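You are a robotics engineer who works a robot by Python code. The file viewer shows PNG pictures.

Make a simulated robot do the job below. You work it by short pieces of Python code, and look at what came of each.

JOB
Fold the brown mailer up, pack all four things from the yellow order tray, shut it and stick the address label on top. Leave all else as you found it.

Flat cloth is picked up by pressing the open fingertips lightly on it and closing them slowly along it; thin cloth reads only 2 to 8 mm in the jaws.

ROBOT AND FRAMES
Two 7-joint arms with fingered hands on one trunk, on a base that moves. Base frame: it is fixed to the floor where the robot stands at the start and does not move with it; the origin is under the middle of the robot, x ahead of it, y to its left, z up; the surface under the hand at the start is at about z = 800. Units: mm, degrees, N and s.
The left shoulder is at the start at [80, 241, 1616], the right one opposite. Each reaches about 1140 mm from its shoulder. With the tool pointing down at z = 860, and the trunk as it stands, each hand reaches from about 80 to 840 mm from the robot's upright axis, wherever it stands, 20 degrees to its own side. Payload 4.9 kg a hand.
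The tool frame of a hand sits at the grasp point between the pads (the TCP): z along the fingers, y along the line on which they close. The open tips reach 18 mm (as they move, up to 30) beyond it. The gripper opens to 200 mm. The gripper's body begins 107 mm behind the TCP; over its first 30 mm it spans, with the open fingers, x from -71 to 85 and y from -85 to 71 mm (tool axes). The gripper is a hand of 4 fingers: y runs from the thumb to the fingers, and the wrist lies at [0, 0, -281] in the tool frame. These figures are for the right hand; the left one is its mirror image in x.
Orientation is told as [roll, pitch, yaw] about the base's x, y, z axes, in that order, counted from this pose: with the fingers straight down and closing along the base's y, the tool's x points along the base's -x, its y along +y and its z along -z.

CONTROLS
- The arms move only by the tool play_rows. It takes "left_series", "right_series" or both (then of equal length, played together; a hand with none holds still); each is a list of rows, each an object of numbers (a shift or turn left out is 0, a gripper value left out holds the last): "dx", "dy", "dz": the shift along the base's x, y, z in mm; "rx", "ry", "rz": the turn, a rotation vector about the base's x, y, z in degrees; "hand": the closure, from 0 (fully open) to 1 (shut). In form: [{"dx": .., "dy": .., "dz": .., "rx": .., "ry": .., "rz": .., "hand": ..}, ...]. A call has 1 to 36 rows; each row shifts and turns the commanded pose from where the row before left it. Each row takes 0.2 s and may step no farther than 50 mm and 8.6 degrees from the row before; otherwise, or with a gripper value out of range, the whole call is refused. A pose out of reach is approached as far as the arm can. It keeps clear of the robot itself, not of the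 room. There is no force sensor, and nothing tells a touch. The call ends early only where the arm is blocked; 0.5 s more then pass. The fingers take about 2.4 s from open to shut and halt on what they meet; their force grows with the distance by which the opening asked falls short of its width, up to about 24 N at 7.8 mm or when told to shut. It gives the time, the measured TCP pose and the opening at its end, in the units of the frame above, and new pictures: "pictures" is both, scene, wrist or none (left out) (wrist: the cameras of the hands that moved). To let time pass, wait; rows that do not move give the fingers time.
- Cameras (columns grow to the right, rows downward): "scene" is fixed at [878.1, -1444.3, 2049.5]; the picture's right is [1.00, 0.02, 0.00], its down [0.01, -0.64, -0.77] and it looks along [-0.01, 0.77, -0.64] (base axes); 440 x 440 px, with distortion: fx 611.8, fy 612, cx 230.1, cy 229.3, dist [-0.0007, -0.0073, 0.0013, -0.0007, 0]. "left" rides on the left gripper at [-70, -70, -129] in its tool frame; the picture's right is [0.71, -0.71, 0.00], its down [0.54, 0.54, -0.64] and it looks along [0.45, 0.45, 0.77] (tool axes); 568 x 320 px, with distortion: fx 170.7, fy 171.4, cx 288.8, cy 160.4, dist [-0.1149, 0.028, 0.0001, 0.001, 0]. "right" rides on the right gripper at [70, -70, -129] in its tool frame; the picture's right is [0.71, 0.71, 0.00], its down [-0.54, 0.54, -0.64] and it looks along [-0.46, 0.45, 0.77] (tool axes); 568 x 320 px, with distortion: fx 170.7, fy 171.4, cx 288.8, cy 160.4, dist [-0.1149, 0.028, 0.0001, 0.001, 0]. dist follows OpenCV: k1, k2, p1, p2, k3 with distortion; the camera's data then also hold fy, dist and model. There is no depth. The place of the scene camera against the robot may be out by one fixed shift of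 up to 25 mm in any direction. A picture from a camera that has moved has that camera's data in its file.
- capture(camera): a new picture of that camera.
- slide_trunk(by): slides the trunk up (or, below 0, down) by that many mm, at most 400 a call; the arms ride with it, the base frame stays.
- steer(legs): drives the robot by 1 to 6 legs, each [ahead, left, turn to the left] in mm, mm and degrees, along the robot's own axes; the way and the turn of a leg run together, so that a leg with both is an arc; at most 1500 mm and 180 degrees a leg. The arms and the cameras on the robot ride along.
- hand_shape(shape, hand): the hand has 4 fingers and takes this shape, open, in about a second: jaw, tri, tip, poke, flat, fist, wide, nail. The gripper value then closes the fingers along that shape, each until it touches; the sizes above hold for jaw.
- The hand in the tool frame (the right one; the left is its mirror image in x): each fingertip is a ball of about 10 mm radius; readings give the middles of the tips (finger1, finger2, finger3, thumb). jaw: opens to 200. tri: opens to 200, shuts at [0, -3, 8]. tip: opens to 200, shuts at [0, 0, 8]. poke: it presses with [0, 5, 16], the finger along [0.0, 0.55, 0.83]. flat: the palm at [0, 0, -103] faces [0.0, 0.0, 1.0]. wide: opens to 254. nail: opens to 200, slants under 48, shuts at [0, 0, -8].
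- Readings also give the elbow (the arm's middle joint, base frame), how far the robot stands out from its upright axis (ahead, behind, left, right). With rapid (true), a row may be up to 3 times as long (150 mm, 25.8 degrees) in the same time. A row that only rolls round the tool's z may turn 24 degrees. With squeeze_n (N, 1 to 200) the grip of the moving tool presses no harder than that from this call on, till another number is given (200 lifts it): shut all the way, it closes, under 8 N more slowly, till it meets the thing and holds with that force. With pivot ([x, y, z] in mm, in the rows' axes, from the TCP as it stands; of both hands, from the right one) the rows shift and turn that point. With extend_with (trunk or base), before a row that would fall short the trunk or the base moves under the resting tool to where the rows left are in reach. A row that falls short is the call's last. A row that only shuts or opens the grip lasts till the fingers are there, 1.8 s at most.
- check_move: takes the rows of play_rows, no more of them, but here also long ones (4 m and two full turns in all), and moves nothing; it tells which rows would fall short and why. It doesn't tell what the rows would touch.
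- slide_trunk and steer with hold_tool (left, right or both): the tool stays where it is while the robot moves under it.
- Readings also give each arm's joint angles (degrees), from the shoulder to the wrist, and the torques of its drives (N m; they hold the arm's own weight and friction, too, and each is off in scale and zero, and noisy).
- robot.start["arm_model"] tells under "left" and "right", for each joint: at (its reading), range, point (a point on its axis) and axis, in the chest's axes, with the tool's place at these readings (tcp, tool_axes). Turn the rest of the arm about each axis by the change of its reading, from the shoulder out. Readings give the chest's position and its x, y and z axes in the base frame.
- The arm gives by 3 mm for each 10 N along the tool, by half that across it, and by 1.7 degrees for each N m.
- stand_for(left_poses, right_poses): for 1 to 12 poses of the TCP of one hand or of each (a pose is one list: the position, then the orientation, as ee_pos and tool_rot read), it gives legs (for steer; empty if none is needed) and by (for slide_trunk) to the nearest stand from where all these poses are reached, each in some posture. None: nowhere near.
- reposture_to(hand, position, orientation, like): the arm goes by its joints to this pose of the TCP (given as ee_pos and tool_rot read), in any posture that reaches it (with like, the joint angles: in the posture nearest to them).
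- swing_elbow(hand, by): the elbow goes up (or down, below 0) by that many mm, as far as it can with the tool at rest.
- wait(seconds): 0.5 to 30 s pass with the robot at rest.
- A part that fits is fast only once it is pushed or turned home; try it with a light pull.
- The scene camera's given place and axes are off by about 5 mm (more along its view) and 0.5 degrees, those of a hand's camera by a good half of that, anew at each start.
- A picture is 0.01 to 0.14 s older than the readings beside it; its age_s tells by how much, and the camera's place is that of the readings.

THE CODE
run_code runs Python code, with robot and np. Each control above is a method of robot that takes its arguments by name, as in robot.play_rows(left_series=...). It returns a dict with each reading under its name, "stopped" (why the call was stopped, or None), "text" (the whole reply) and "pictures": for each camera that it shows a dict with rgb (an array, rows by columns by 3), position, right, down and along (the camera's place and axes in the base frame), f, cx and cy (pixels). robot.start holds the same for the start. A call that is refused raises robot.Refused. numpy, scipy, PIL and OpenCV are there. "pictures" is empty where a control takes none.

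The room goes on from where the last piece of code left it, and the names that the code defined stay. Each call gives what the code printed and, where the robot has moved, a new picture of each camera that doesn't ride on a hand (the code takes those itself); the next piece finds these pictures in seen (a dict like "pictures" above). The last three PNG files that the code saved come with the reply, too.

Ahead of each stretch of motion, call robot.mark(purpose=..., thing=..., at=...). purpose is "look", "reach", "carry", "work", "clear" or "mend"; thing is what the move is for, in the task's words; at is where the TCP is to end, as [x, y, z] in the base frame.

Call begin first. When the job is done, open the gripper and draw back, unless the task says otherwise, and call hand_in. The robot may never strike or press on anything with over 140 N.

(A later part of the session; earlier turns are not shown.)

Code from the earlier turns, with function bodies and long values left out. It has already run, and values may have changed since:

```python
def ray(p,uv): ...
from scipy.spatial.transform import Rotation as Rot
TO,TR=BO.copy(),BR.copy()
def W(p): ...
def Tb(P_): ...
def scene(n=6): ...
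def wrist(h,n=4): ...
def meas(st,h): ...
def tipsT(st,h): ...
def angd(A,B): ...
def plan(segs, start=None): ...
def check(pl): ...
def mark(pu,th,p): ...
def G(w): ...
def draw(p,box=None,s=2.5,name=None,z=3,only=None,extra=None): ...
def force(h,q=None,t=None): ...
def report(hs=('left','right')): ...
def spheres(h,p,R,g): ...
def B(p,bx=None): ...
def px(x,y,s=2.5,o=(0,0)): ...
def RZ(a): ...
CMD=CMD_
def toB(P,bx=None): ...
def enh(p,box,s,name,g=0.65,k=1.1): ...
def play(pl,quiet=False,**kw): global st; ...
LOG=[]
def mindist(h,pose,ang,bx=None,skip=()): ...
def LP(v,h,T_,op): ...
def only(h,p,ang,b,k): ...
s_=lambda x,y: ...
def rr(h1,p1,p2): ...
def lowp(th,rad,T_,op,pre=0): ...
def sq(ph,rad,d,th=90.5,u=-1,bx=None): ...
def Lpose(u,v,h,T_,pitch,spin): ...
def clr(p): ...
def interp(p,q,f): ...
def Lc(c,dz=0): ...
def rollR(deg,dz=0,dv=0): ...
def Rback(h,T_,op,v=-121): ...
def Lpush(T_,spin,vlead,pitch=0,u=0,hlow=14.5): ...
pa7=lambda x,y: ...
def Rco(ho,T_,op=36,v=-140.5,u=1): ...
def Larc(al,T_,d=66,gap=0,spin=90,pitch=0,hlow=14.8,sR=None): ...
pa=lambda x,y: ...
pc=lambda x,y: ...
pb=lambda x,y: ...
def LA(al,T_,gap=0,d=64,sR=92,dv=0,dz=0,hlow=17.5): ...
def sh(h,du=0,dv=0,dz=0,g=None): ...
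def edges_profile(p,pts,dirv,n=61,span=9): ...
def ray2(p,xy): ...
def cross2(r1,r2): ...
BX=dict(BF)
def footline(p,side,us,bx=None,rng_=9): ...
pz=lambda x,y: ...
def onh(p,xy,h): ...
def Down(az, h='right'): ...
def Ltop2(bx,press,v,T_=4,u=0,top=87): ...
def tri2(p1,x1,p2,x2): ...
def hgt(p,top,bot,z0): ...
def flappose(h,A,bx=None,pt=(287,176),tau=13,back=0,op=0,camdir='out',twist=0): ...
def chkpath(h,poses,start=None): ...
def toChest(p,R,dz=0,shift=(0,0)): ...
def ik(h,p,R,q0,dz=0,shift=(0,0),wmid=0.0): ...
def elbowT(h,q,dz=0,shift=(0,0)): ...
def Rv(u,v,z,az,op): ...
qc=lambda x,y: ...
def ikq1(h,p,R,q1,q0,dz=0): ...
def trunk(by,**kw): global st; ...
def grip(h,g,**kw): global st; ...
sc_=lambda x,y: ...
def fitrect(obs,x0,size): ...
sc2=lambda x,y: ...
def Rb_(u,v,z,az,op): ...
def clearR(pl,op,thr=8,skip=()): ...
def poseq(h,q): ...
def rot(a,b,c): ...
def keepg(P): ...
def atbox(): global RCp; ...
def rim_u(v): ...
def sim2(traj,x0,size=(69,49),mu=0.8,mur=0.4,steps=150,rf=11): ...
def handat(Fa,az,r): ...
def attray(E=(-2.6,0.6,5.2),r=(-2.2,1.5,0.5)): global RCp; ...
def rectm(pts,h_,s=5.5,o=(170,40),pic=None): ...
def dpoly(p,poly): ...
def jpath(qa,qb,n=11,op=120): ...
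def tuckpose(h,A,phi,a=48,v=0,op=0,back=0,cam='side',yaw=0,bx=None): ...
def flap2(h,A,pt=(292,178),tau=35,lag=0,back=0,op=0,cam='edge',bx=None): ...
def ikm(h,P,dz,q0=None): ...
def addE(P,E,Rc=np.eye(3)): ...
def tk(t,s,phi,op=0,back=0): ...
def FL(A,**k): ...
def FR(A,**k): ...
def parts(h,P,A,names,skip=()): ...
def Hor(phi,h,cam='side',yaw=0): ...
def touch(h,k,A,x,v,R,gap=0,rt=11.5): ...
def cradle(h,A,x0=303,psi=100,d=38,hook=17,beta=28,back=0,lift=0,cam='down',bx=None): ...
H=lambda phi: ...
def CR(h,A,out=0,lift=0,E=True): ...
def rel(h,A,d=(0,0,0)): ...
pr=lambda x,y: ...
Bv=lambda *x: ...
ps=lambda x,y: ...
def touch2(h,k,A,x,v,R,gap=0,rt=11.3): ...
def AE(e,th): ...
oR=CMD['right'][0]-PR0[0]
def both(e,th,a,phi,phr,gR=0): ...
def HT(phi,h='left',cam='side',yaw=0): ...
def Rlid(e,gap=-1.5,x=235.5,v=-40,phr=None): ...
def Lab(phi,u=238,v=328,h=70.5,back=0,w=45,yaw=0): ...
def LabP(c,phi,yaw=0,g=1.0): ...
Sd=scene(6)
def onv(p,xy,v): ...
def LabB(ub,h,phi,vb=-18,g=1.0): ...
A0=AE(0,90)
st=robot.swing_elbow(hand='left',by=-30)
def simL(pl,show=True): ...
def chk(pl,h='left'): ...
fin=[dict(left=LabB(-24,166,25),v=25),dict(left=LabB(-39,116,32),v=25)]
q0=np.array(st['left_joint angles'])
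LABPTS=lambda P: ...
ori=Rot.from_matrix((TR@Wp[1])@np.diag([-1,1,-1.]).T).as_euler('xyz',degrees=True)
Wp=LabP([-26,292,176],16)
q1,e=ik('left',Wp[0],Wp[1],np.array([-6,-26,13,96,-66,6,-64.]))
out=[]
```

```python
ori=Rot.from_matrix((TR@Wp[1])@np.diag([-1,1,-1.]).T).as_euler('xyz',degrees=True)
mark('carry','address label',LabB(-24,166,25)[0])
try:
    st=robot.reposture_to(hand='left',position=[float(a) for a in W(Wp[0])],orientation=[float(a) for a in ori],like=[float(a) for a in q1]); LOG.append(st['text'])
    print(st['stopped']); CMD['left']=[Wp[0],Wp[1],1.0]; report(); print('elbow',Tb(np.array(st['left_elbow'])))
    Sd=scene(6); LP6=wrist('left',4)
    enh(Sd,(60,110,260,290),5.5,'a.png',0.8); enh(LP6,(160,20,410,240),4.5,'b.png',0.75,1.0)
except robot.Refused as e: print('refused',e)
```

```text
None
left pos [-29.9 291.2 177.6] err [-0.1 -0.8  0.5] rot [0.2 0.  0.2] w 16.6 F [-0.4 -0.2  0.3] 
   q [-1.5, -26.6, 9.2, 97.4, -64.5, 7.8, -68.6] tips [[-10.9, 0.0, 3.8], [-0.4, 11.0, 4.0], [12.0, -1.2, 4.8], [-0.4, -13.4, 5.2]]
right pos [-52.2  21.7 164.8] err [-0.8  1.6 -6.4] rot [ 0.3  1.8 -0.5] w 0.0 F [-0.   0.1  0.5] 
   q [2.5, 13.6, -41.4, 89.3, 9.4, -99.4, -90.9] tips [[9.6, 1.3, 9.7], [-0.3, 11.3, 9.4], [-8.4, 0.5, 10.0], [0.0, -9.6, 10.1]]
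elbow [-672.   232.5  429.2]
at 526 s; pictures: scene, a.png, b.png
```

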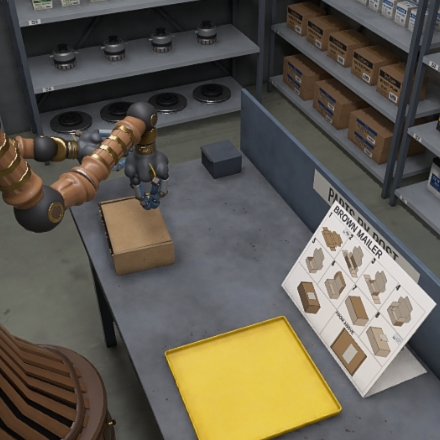

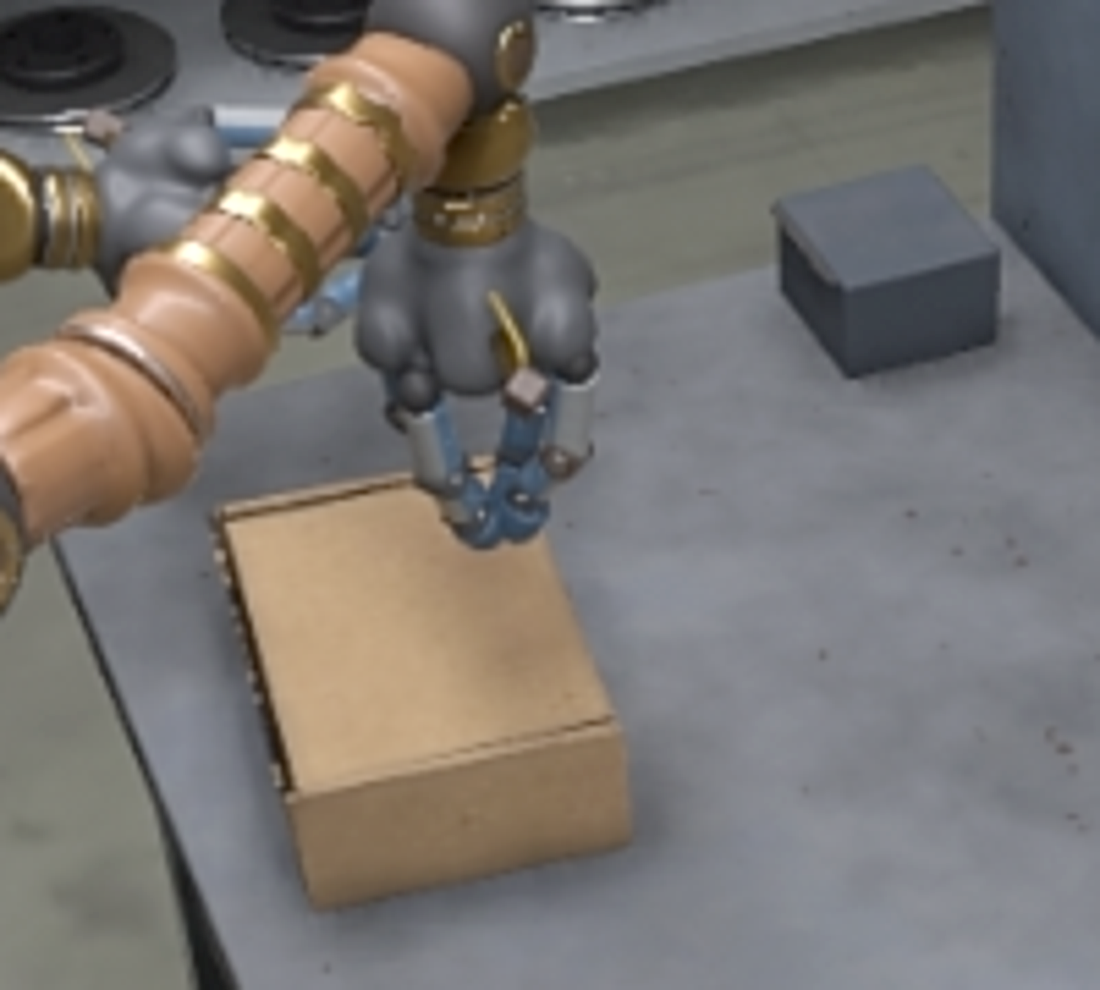

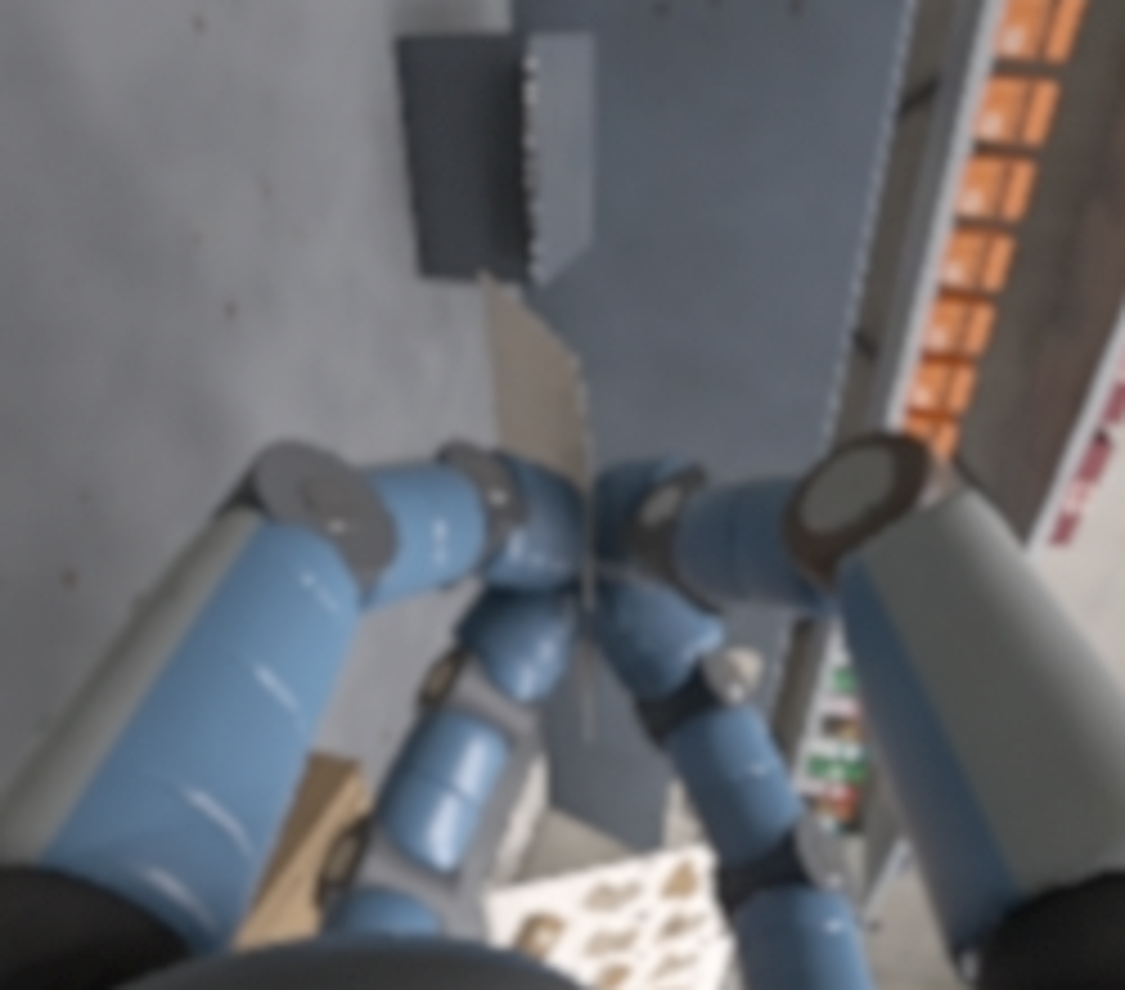

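```python
wa=LabP([-125,165,182],21,yaw=-3); wb=LabP([-138,85,176],24,yaw=-4); wc=LabB(-21.5,163,25)
pl=plan([dict(left=wa,v=40),dict(left=wb,v=30),dict(left=wc,v=20)]); print(chk(pl))
pl2=plan([dict(left=wa,v=40),dict(left=wb,v=30),dict(left=wc,v=20),dict(left=LabB(-42,115,33),v=10),dict(left=LabB(-110,150,33),v=20)]); print(chk(pl2))
C2,r2,n2=spheres('right',*meas(st,'right'),1.0)
for P in pl['left']:
    Lp=LABPTS(P); print(P[0].round(),rr(0,P,CMD['right']),(np.linalg.norm(Lp[:,None]-C2[None],axis=2)-r2).min().round(),Lp[:,2].min().round())
if chk(pl2).startswith('every'):
    mark('carry','address label',wc[0]); play(pl); print('elbow',Tb(np.array(st['left_elbow'])))
    Sd=scene(6); LP7=wrist('left',4); RP7=wrist('right',4)
    enh(Sd,(80,165,200,285),9,'a.png',0.8); enh(LP7,(160,20,410,240),4.5,'b.png',0.75,1.0); draw(RP7,name='c.png',z=1.5,only=['lid'])
```

```text
every row is in reach
every row is in reach
[-50. 267. 178.] (131.8, 'f30', 'f20') 164.0 108.0
[-69. 241. 180.] (106.3, 'f30', 'f20') 142.0 110.0
[-89. 216. 181.] (84.2, 'f30', 'f20') 117.0 111.0
[-109.  191.  182.] (67.9, 'f30', 'f20') 89.0 112.0
[-129.  165.  183.] (56.3, 'f31', 'f20') 65.0 113.0
[-133.  139.  181.] (37.6, 'f31', 'f20') 45.0 111.0
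[-137.  112.  180.] (25.1, 'f31', 'f20') 31.0 110.0
[-142.   85.  178.] (25.3, 'f32', 'f20') 29.0 108.0
[-137.   67.  173.] (23.9, 'th2', 'f20') 31.0 103.0
[-133.   48.  169.] (18.3, 'th1', 'f20') 26.0 99.0
[-129.   30.  165.] (18.5, 'th1', 'f21') 31.0 95.0
left pos [-128.9   30.3  163.6] err [ 0.2  0.8 -1.1] rot [ 0.  -0.2 -0.1] w 15.8 F [ 2.4 -0.4 -1.5] 
   q [-5.4, -32.4, -21.0, 102.3, -80.2, -22.5, -58.0] tips [[-10.9, 0.0, 3.8], [0.7, 11.0, 5.2], [12.0, -1.2, 4.8], [-0.3, -11.0, 5.1]]
right pos [-52.4  21.6 165.3] err [-1.   1.4 -5.9] rot [ 0.4  2.  -0.4] w 0.0 F [ 0.3 -0.6 -1.2] 
   q [2.4, 13.7, -41.4, 89.2, 9.4, -99.3, -91.0] tips [[9.6, 1.3, 9.7], [-0.3, 11.3, 9.4], [-8.4, 0.5, 10.0], [0.0, -9.6, 10.1]]
elbow [-720.2  229.8  448.1]
at 530 s; pictures: scene, a.png, b.png, c.png
```

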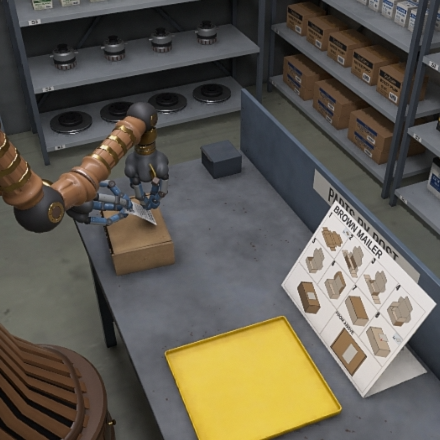

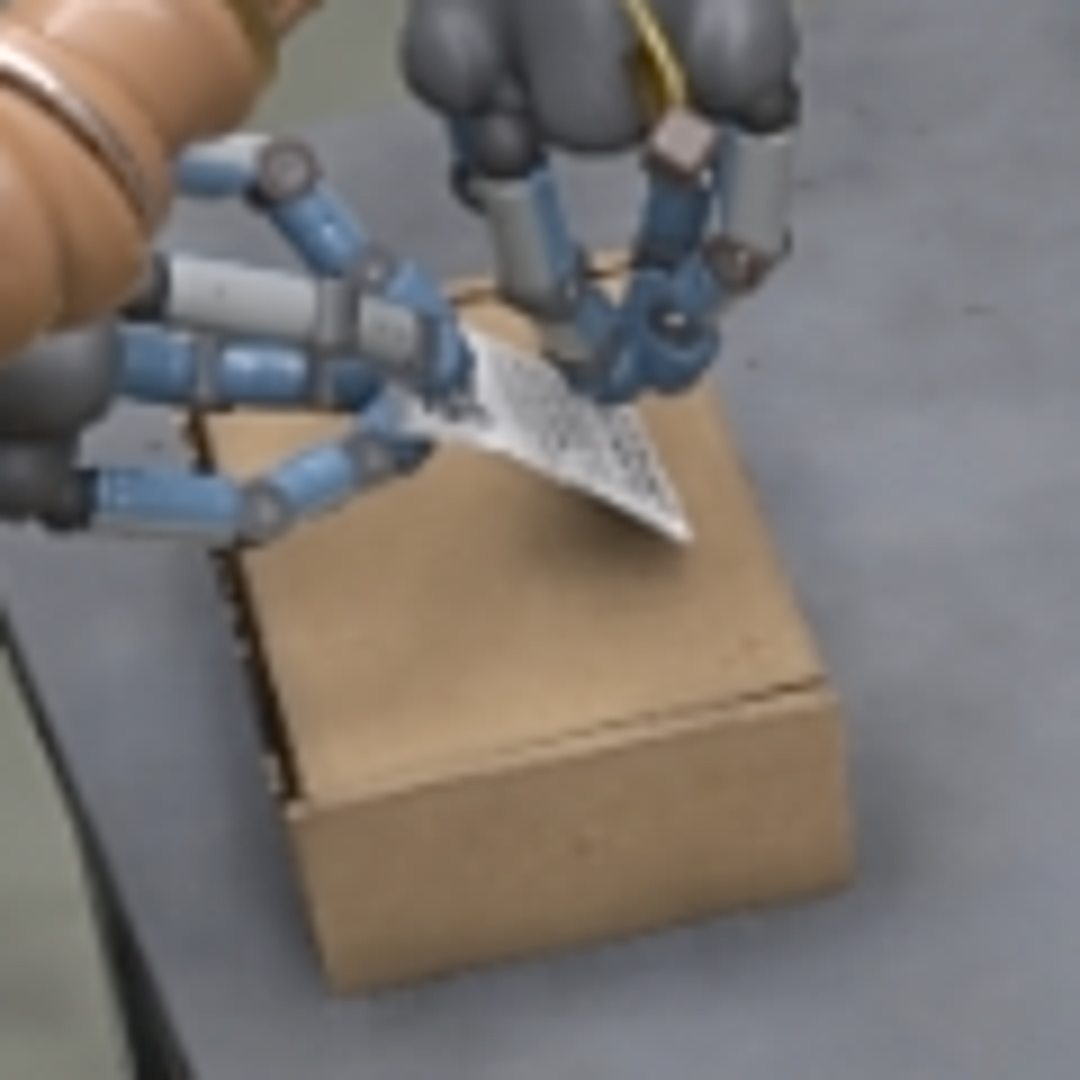

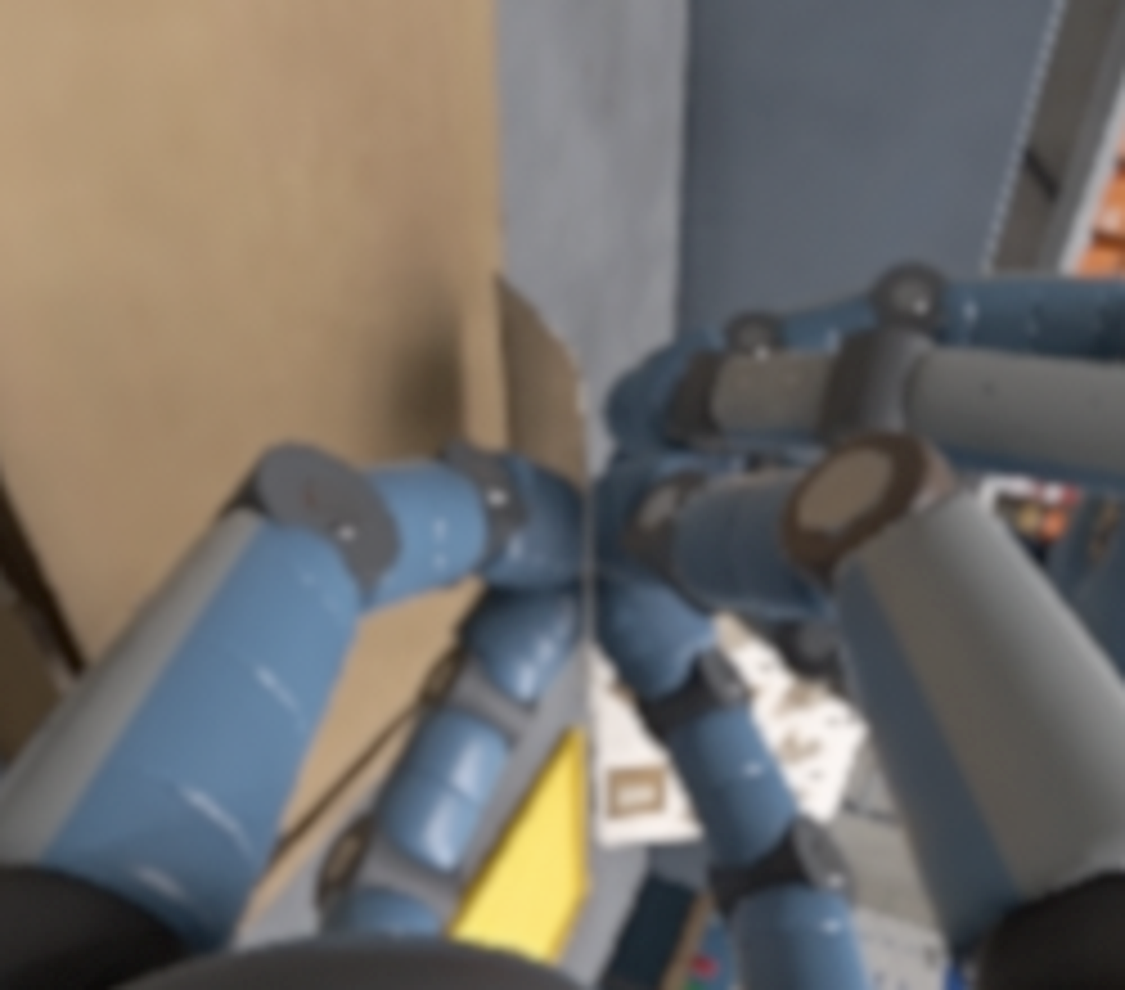

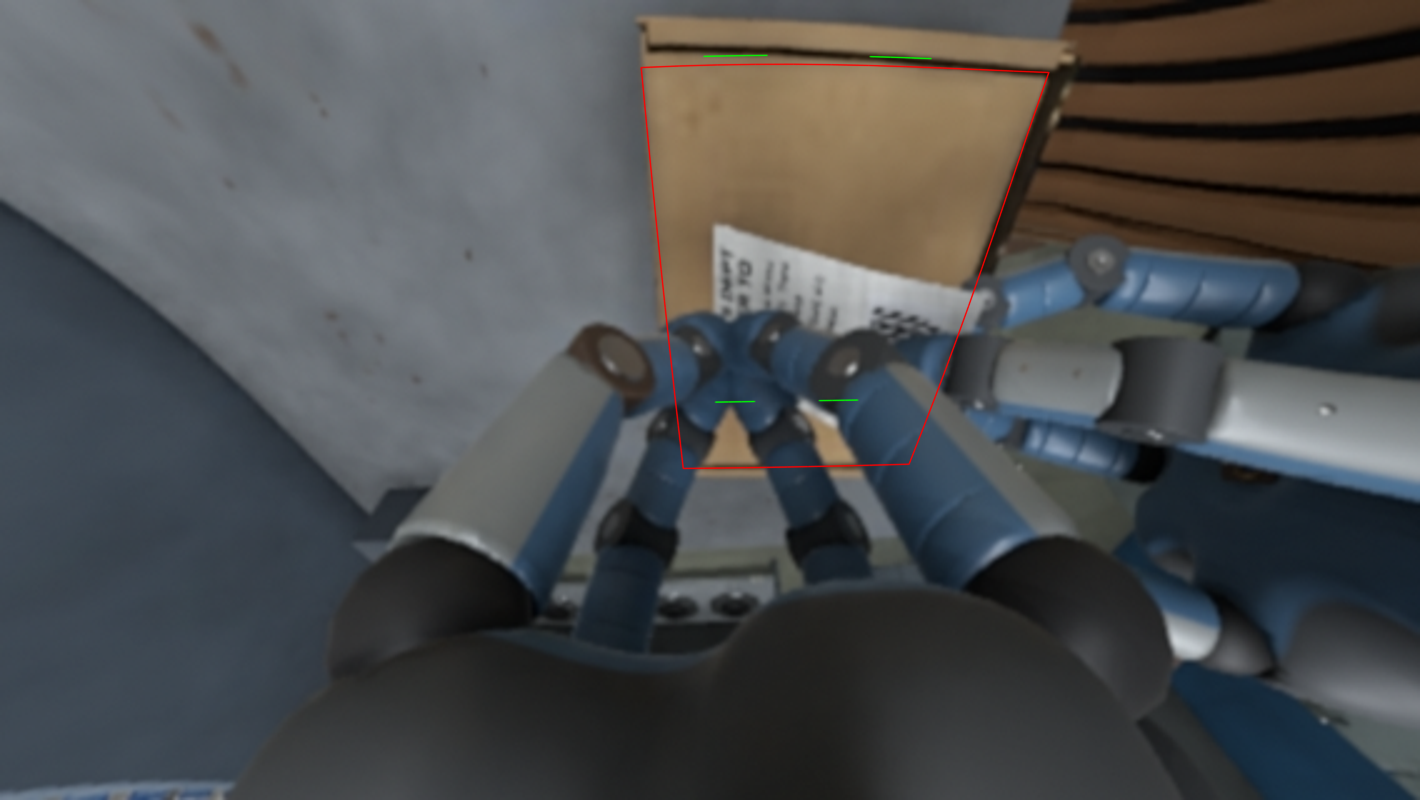

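```python
a_,d_=tri2(RP7,px(715,223),Sd,px(690,543,9,(80,165))); print('far right',toB(a_),d_)
def onvb(p,xy,vb):
    c=toB(Tb(p['position'])); d=RZ(-BX['a'])@(ray(p,xy)[0]@TR); return c+d*(vb-c[1])/d[1]
print('far right R',onvb(RP7,px(715,223),-56.5),'S',onvb(Sd,px(690,543,9,(80,165)),-56.5),'far left L',onvb(LP7,px(498,272,4.5,(160,20)),21.5))
print('edge S',[onvb(Sd,px(*c,9,(80,165)),-56.5).round(1) for c in [(412,428),(500,452),(560,482),(620,512)]])
print('edge R',[onvb(RP7,px(*c),-56.5).round(1) for c in [(780,242),(840,260),(900,277),(975,290)]])
print('lid corners by R',[toB(onh(RP7,px(*c),85.5)).round(1) for c in [(646,52),(1050,70)]])
print('pinch',toB(tipsT(st,'left').mean(0)),[toB(t).round(1) for t in tipsT(st,'left')])
```

```text
far right [ 57.1 -59.6  99.3] [-0.8  0.3  0. ]
far right R [ 57.3 -56.5  89.4] S [ 56.9 -56.5  97. ] far left L [ 48.3  21.5 105.5]
edge S [array([-28.9, -56.5, 168.3]), array([ -2. , -56.5, 151.3]), array([ 16.2, -56.5, 134. ]), array([ 34.7, -56.5, 116.3])]
edge R [array([ 30. , -56.5, 116.2]), array([  9.4, -56.5, 136. ]), array([ -8.8, -56.5, 151.3]), array([-32.2, -56.5, 161.1])]
lid corners by R [array([  82.9, -123.8,   85.5]), array([ -81.4, -119.5,   85.5])]
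pinch [-20.5 -17.3 162.1] [array([-24.8,  -9.5, 155. ]), array([-23.3, -25.5, 154.8]), array([-16.7, -24.9, 170.1]), array([-17.2,  -9.2, 168.3])]
at 530 s; pictures: none, as the robot has not moved
```

```python
def RT(ub,h,vb=-18): return addE((B([ub,vb,h]),Hor(90,'right'),1.0),oR,rot(0,-1.7,0))
segs=[dict(left=LabB(-21.5,149,25,vb=-17.5),v=7),dict(left=LabB(-32,134,29,vb=-17.5),right=RT(47,148),v=7),dict(left=LabB(-37.5,119.5,35,vb=-17.5),right=RT(41,122),v=8)]
pl=plan(segs); check(pl)
for P,Q in zip(pl['left'],pl['right']): print(toB(P[0]).round(),toB(Q[0]).round(),rr(0,P,Q),mindist('left',P,A0,BX))
mark('carry','address label',segs[-1]['left'][0]); play(pl)
Sd=scene(6); LP8=wrist('left',4); RP8=wrist('right',4)
enh(Sd,(80,165,200,285),9,'a.png',0.8); enh(LP8,(160,20,410,240),4.5,'b.png',0.75,1.0); draw(RP8,name='c.png',z=1.5,only=['lid'])
```

```text
left 10 rows: every row is in reach
left fingertips at the last pose, as now bent (base frame): [[552.0, -28.0, 914.0], [559.0, -43.0, 914.0], [567.0, -39.0, 927.0], [561.0, -24.0, 926.0]]
right 10 rows: every row is in reach
right fingertips at the last pose, as now bent (base frame): [[628.0, -14.0, 913.0], [623.0, -2.0, 913.0], [636.0, 1.0, 913.0], [642.0, -11.0, 913.0]]
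[-25. -18. 160.] [ 53. -22. 171.] (20.1, 'th1', 'f21') (41.8, 'f10', 'lid')
[-25. -18. 155.] [ 53. -22. 171.] (22.0, 'th1', 'f21') (37.2, 'f10', 'lid')
[-25. -18. 151.] [ 53. -22. 171.] (24.3, 'th1', 'f21') (32.5, 'f10', 'lid')
[-29. -18. 146.] [ 51. -21. 166.] (25.1, 'th1', 'f21') (29.5, 'f11', 'lid')
[-32. -18. 141.] [ 50. -20. 160.] (25.5, 'th1', 'f20') (26.0, 'f11', 'lid')
[-35. -18. 136.] [ 48. -20. 154.] (25.9, 'th1', 'f20') (22.5, 'f11', 'lid')
[-37. -18. 132.] [ 47. -20. 148.] (23.5, 'th1', 'f20') (20.1, 'f11', 'lid')
[-38. -18. 129.] [ 45. -20. 141.] (21.2, 'th1', 'f20') (17.3, 'f11', 'lid')
[-39. -18. 125.] [ 44. -20. 135.] (19.0, 'th1', 'f20') (14.3, 'f11', 'lid')
[-41. -18. 122.] [ 42. -20. 128.] (17.0, 'th1', 'f20') (11.3, 'f11', 'lid')
left pos [-144.9   31.6  122.6] err [-0.2  0.4  0.8] rot [-0.1 -0.1 -0. ] w 15.7 F [ 1.4  0.  -0.9] 
   q [-9.7, -30.5, -19.4, 101.9, -57.4, -29.0, -76.2] tips [[-10.9, 0.0, 3.8], [0.7, 11.0, 5.2], [12.0, -1.2, 4.8], [-0.3, -11.0, 5.1]]
right pos [-63.3  23.8 122.3] err [-1.1  0.9 -5.9] rot [ 0.3  2.1 -0.4] w 0.0 F [ 0.7 -0.6  0.3] 
   q [2.0, 12.3, -41.7, 84.7, 8.5, -93.9, -91.0] tips [[9.6, 1.3, 9.7], [-0.3, 11.3, 9.4], [-8.4, 0.5, 10.0], [0.0, -9.6, 10.1]]
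at 532 s; pictures: scene, a.png, b.png, c.png
```

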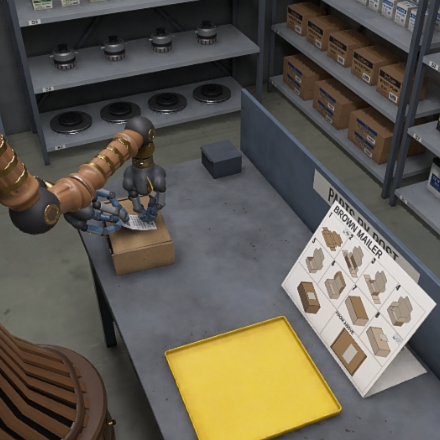

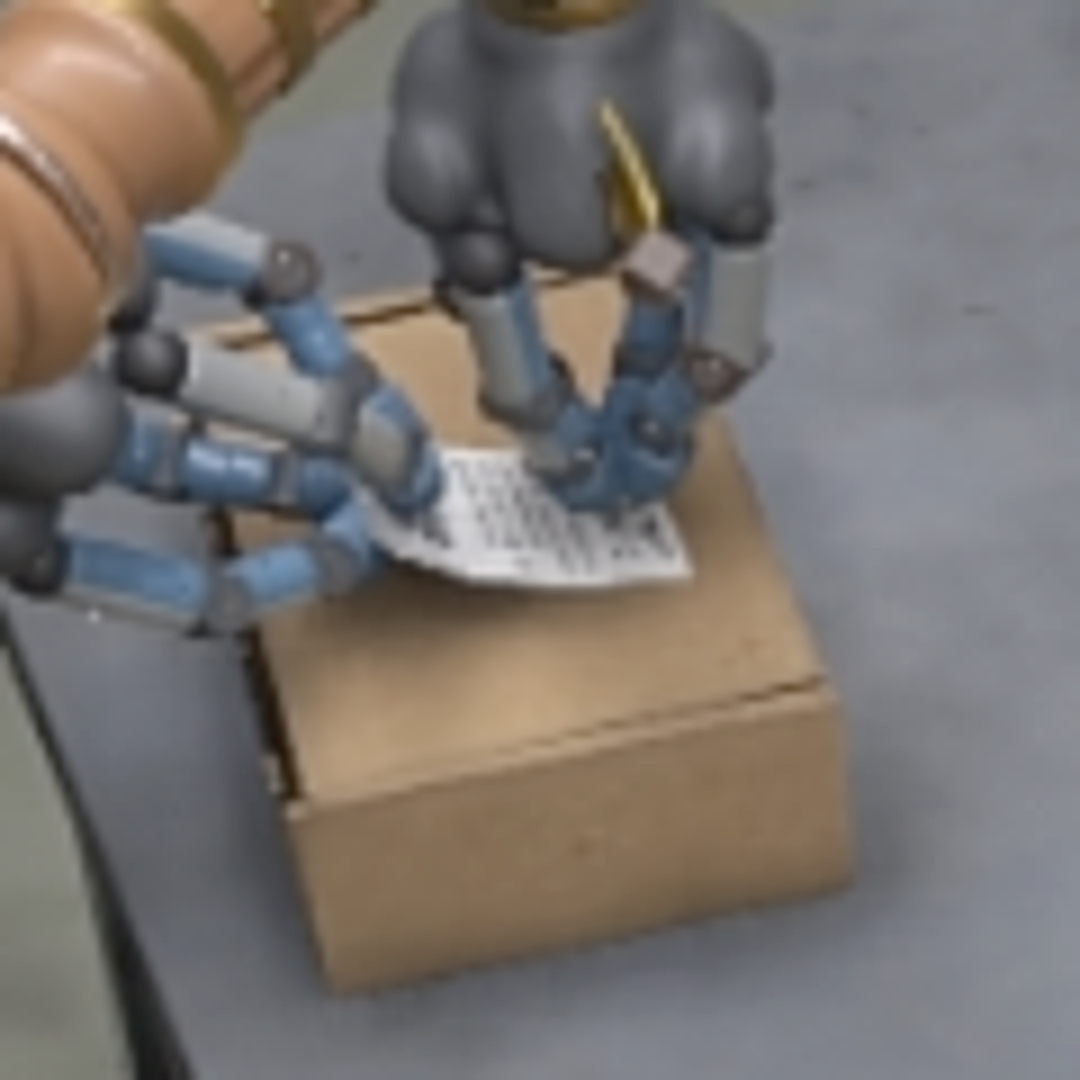

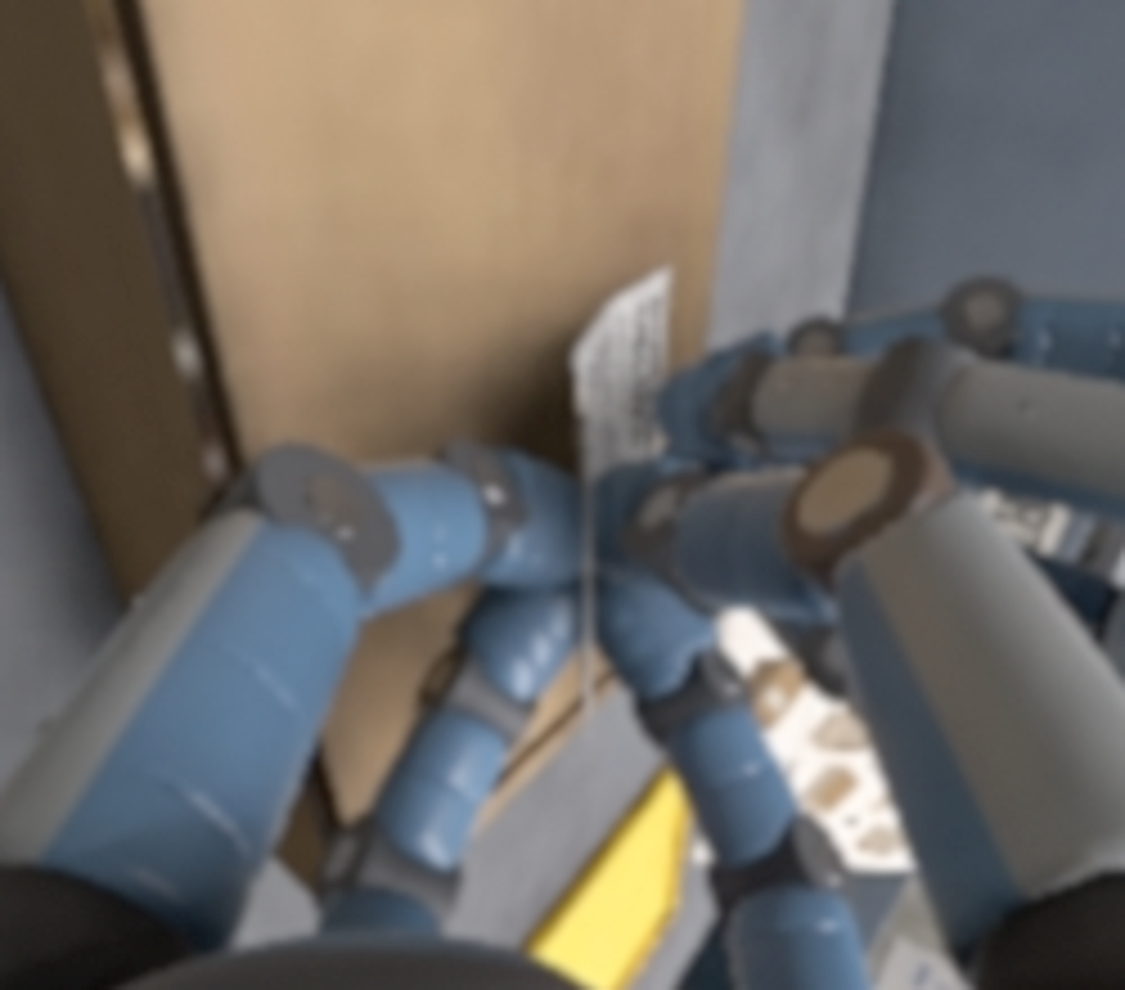

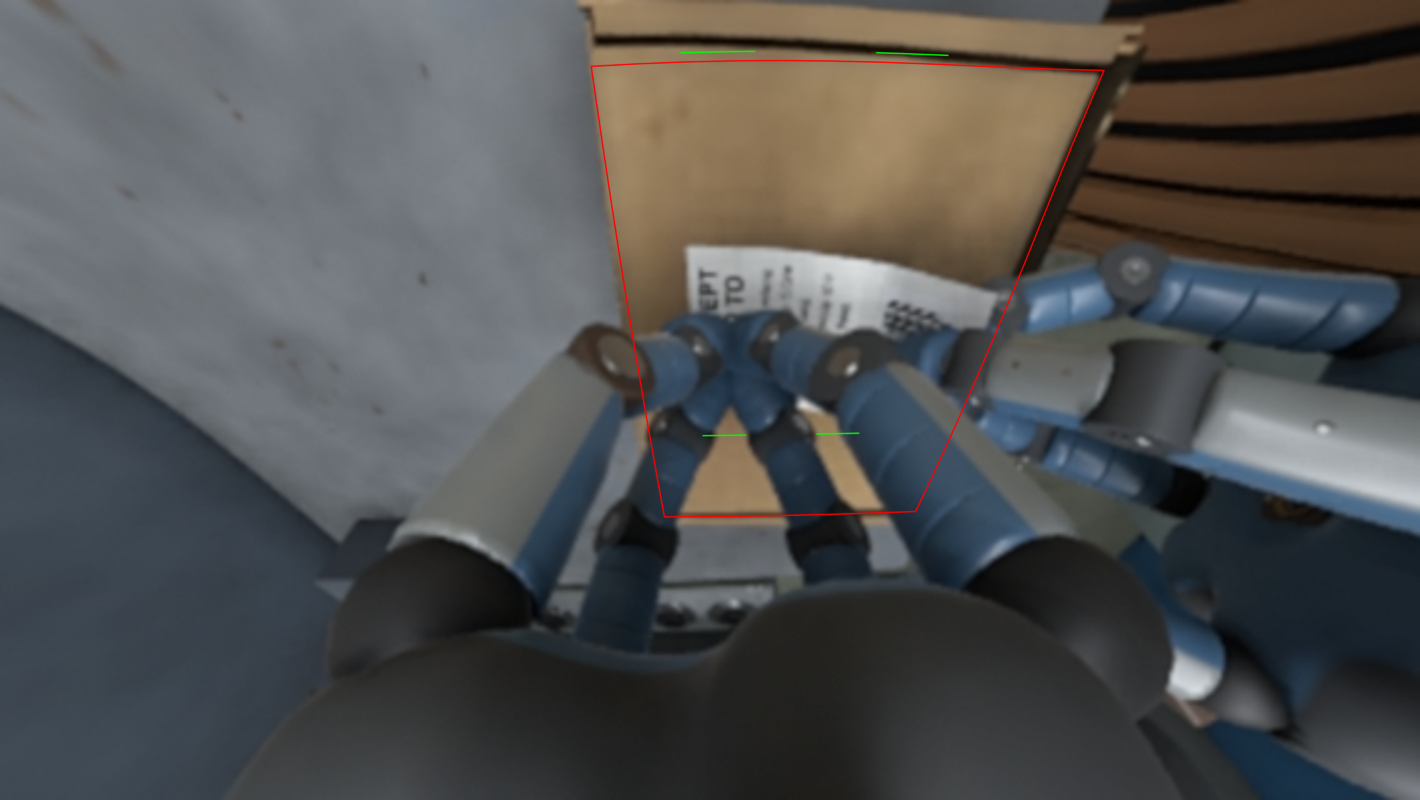

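```python
print('far right',toB(onh(RP8,px(685,245),86.5)),toB(onh(Sd,px(692,575,9,(80,165)),86.5)),'far left',toB(onh(LP8,px(672,265,4.5,(160,20)),86.5)))
pl=plan([dict(right=RT(42,108),v=8),dict(right=RT(42,102.5),v=4),dict(n=1)])
mark('work','address label',RT(42,105)[0]); play(pl)
if force('right')[2]<-5:
    La=LabB(-38,123,35,vb=-17.5,g=G(42)); Lb=LabB(-68,124,35,vb=-17.5,g=G(44)); Lc=LabB(-125,150,35,vb=10,g=G(46))
    pl=plan([dict(left=La,n=3),dict(left=Lb,v=11),dict(left=Lc,v=24)]); print(chk(pl),[mindist('left',P,A0,BX)[0] for P in pl['left']])
    mark('clear','address label',Lc[0]); play(pl)
Sd=scene(6); LP9=wrist('left',4); RP9=wrist('right',4)
enh(Sd,(80,165,200,285),9,'a.png',0.8); enh(LP9,(160,20,410,240),4.5,'b.png',0.75,1.0); draw(RP9,name='c.png',z=1.5,only=['lid'])
```

```text
far right [ 58.9 -59.6  86.5] [ 55.8 -60.3  86.5] far left [52.8 21.4 86.5]
left pos [-144.8   31.5  122.2] err [-0.2  0.3  0.4] rot [-0.1 -0.1 -0. ] w 15.5 F [ 1.2 -0.4 -1.4] 
   q [-9.7, -30.4, -19.3, 101.7, -57.3, -29.0, -76.2] tips [[-10.9, -0.9, 5.2], [0.2, 11.1, 4.9], [12.0, -1.2, 4.8], [-0.3, -11.0, 5.1]]
right pos [-61.7  25.4 106.2] err [-0.5  2.5 -2.5] rot [ 0.4  1.9 -0.5] w 0.0 F [ 1.6  0.2 -9. ] 
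   q [1.7, 12.5, -41.8, 82.2, 8.6, -91.4, -91.0] tips [[9.6, 1.3, 9.7], [-0.3, 11.3, 9.4], [-9.0, 0.4, 10.0], [0.0, -9.6, 10.1]]
every row is in reach [11.0, 9.5, 7.3, 7.5, 7.6, 7.8, 18.3, 33.8, 52.5]
left pos [-231.2   64.5  153.8] err [-1.2 -0.3  1.5] rot [-0.2 -0.1 -0.1] w 47.5 F [ 2.5 -0.7 -1.8] 
   q [-10.5, -43.3, -17.2, 111.3, -62.6, -25.5, -73.6] tips [[-33.8, 0.0, 8.0], [0.0, 35.0, 8.2], [32.6, -0.6, 8.0], [-0.4, -33.8, 8.5]]
right pos [-62.1  25.3 105.8] err [-0.9  2.5 -2.9] rot [ 0.4  1.9 -0.5] w 0.0 F [ 1.5  0.6 -6.2] 
   q [1.7, 12.6, -41.7, 82.1, 8.7, -91.4, -91.0] tips [[9.6, 1.3, 9.7], [-0.3, 11.3, 9.4], [-9.0, 0.4, 10.0], [0.0, -9.6, 10.1]]
at 536 s; pictures: scene, a.png, b.png, c.png
```

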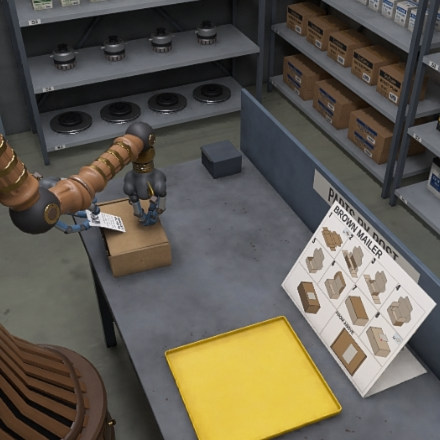

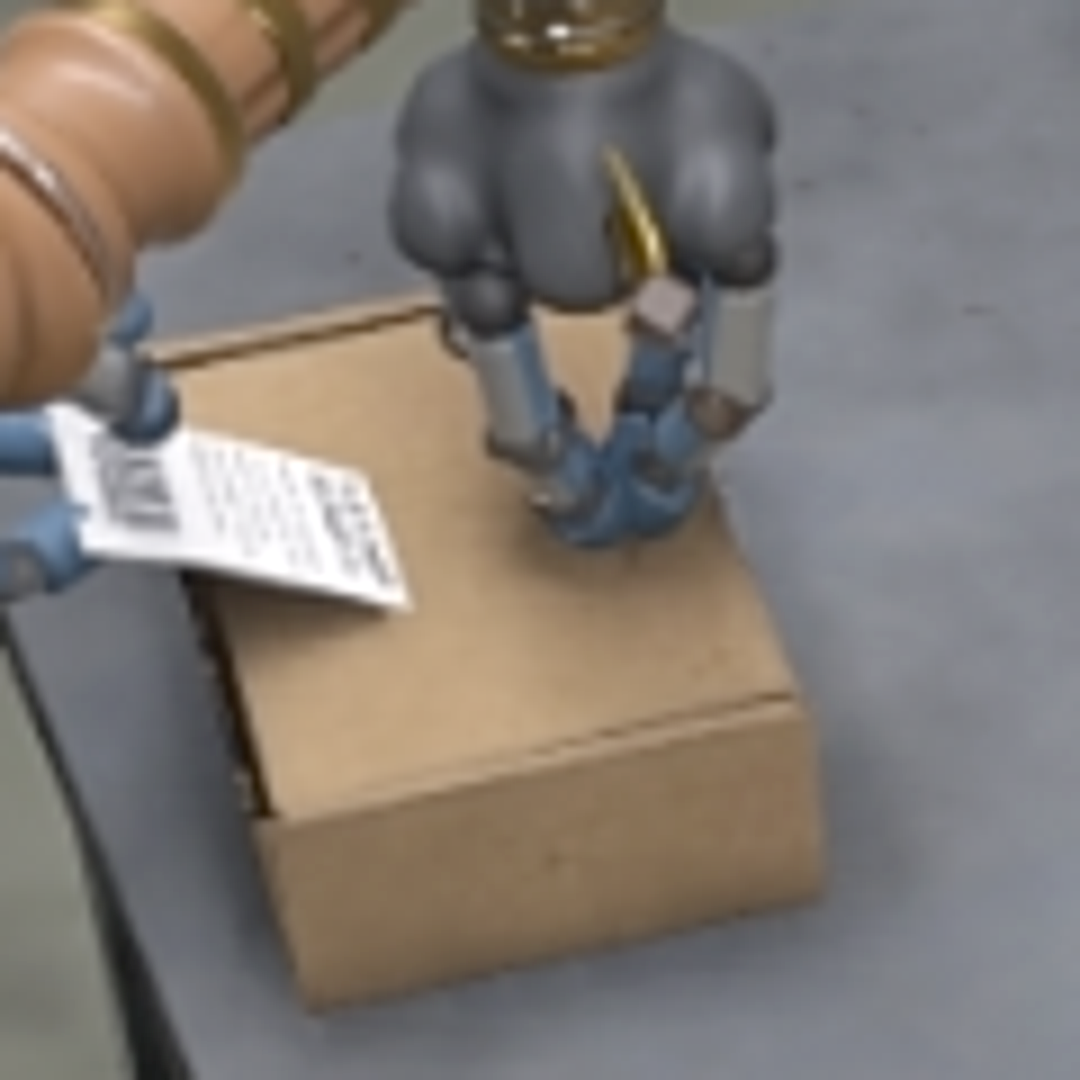

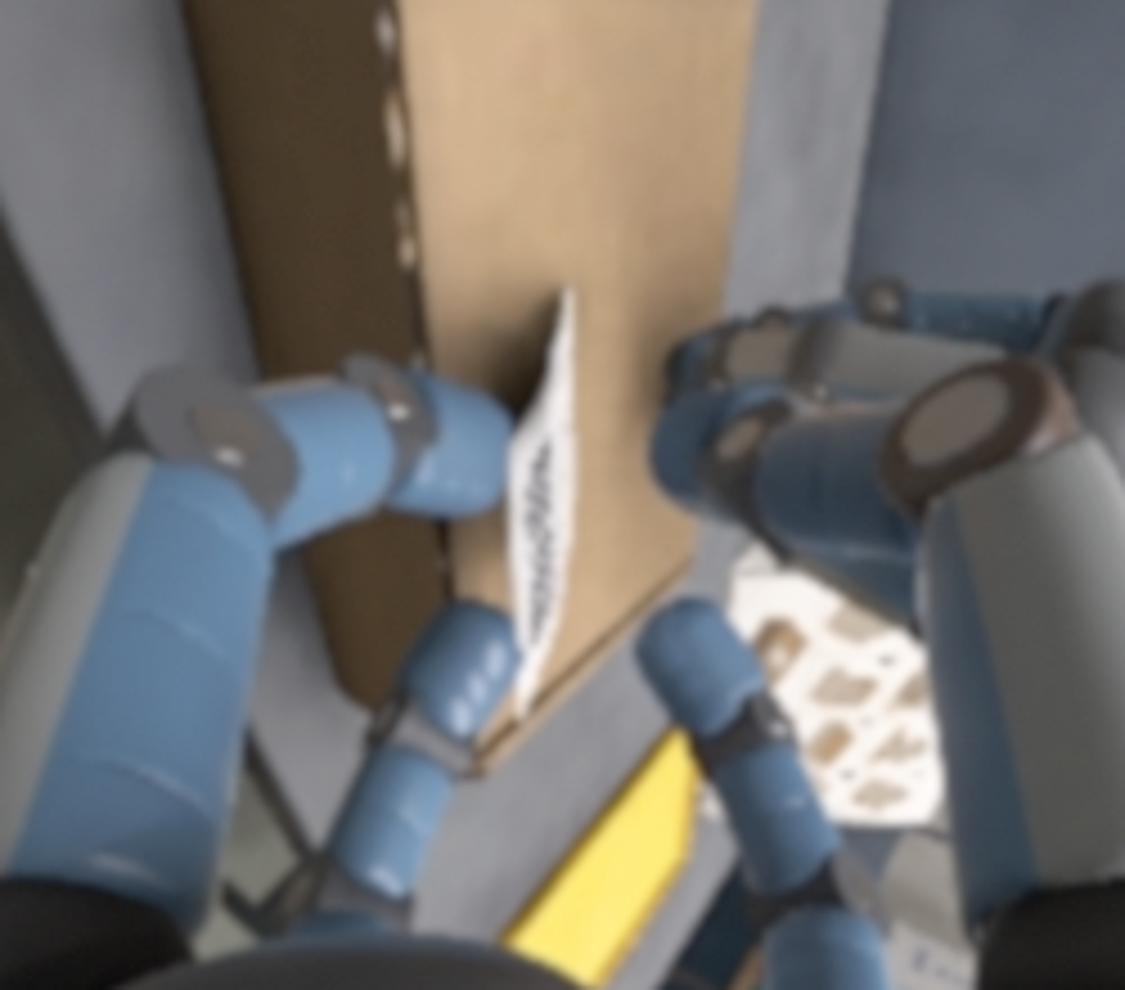

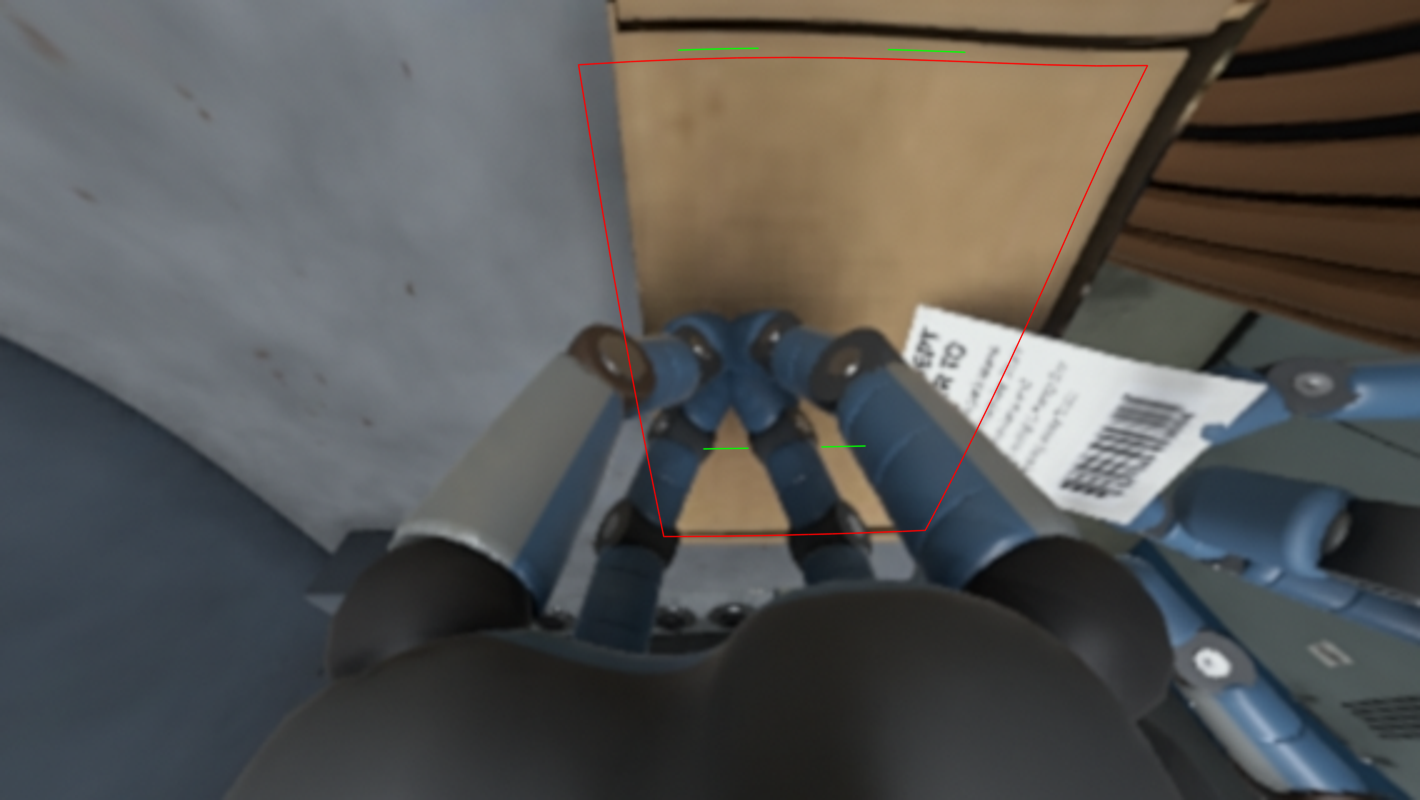

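```python
RP9=wrist('right',8); LP9=wrist('left',8); Sd=scene(8)
enh(RP9,(420,120,540,240),9,'a.png',0.75,1.0); enh(LP9,(235,70,325,200),8.5,'b.png',0.9,1.0); enh(Sd,(70,195,135,245),17,'c.png',0.9,1.0)
print([toB(t).round(1) for t in tipsT(st,'left')])
for t in LOG[-3:]: print(t[:700]); print()
```

```text
[array([-136.6,   33.4,  129.5]), array([-136.9,  -15.2,  128.9]), array([-109.5,  -13. ,  168.5]), array([-109. ,   33.8,  168.2])]
t: 532.2
left_ee_pos: [555.0, -34.1, 922.6]
left_tool_rot: [-45.4, 35.5, 140.0]
left_gripper_width: 15.7
left_shape: jaw
left_fingertips: [[-10.9, 0.0, 3.8], [0.7, 11.0, 5.2], [12.0, -1.2, 4.8], [-0.3, -11.0, 5.1]]
left_joint angles: [-9.7, -30.5, -19.4, 101.9, -57.4, -29.0, -76.2]
left_joint torques: [-0.47, -0.26, -2.47, 12.78, -0.83, 0.98, -0.01]
left_elbow: [-43.6, -70.0, 1241.0]
right_ee_pos: [632.5, -7.6, 922.3]
right_tool_rot: [0.5, 0.1, 64.8]
right_gripper_width: 0.0
right_shape: jaw
right_fingertips: [[9.6, 1.3, 9.7], [-0.3, 11.3, 9.4], [-8.4, 0.5, 10.0], [0.0, -9.6, 10.1]]
right_joint angles: [2.0, 12.3, -41.7, 84.7, 8.5, -93.9, -91.0]
right_joint torques: [-2.06, 23.05, 3.24, 14.0

t: 533.2
left_ee_pos: [555.1, -34.2, 922.2]
left_tool_rot: [-45.4, 35.5, 140.0]
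left_gripper_width: 15.5
left_shape: jaw
left_fingertips: [[-10.9, -0.9, 5.2], [0.2, 11.1, 4.9], [12.0, -1.2, 4.8], [-0.3, -11.0, 5.1]]
left_joint angles: [-9.7, -30.4, -19.3, 101.7, -57.3, -29.0, -76.2]
left_joint torques: [-0.27, -0.89, -2.83, 12.34, -0.78, 1.08, 0.03]
left_elbow: [-43.6, -70.0, 1241.0]
right_ee_pos: [633.3, -5.5, 906.2]
right_tool_rot: [0.4, -0.1, 64.7]
right_gripper_width: 0.0
right_shape: jaw
right_fingertips: [[9.6, 1.3, 9.7], [-0.3, 11.3, 9.4], [-9.0, 0.4, 10.0], [0.0, -9.6, 10.1]]
right_joint angles: [1.7, 12.5, -41.8, 82.2, 8.6, -91.4, -91.0]
right_joint torques: [-2.54, 19.37, 3.34, 10.

t: 535.5
left_ee_pos: [462.8, -39.7, 953.8]
left_tool_rot: [-45.3, 35.6, 140.0]
left_gripper_width: 47.5
left_shape: jaw
left_fingertips: [[-33.8, 0.0, 8.0], [0.0, 35.0, 8.2], [32.6, -0.6, 8.0], [-0.4, -33.8, 8.5]]
left_joint angles: [-10.5, -43.3, -17.2, 111.3, -62.6, -25.5, -73.6]
left_joint torques: [0.29, -7.1, -3.38, 11.84, -0.85, 1.14, 0.07]
left_elbow: [-127.3, -89.4, 1291.0]
right_ee_pos: [633.0, -5.7, 905.8]
right_tool_rot: [0.4, -0.1, 64.7]
right_gripper_width: 0.0
right_shape: jaw
right_fingertips: [[9.6, 1.3, 9.7], [-0.3, 11.3, 9.4], [-9.0, 0.4, 10.0], [0.0, -9.6, 10.1]]
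right_joint angles: [1.7, 12.6, -41.7, 82.1, 8.7, -91.4, -91.0]
right_joint torques: [-3.45, 20.45, 3.46, 11.9
at 536 s; pictures: a.png, b.png, c.png
```

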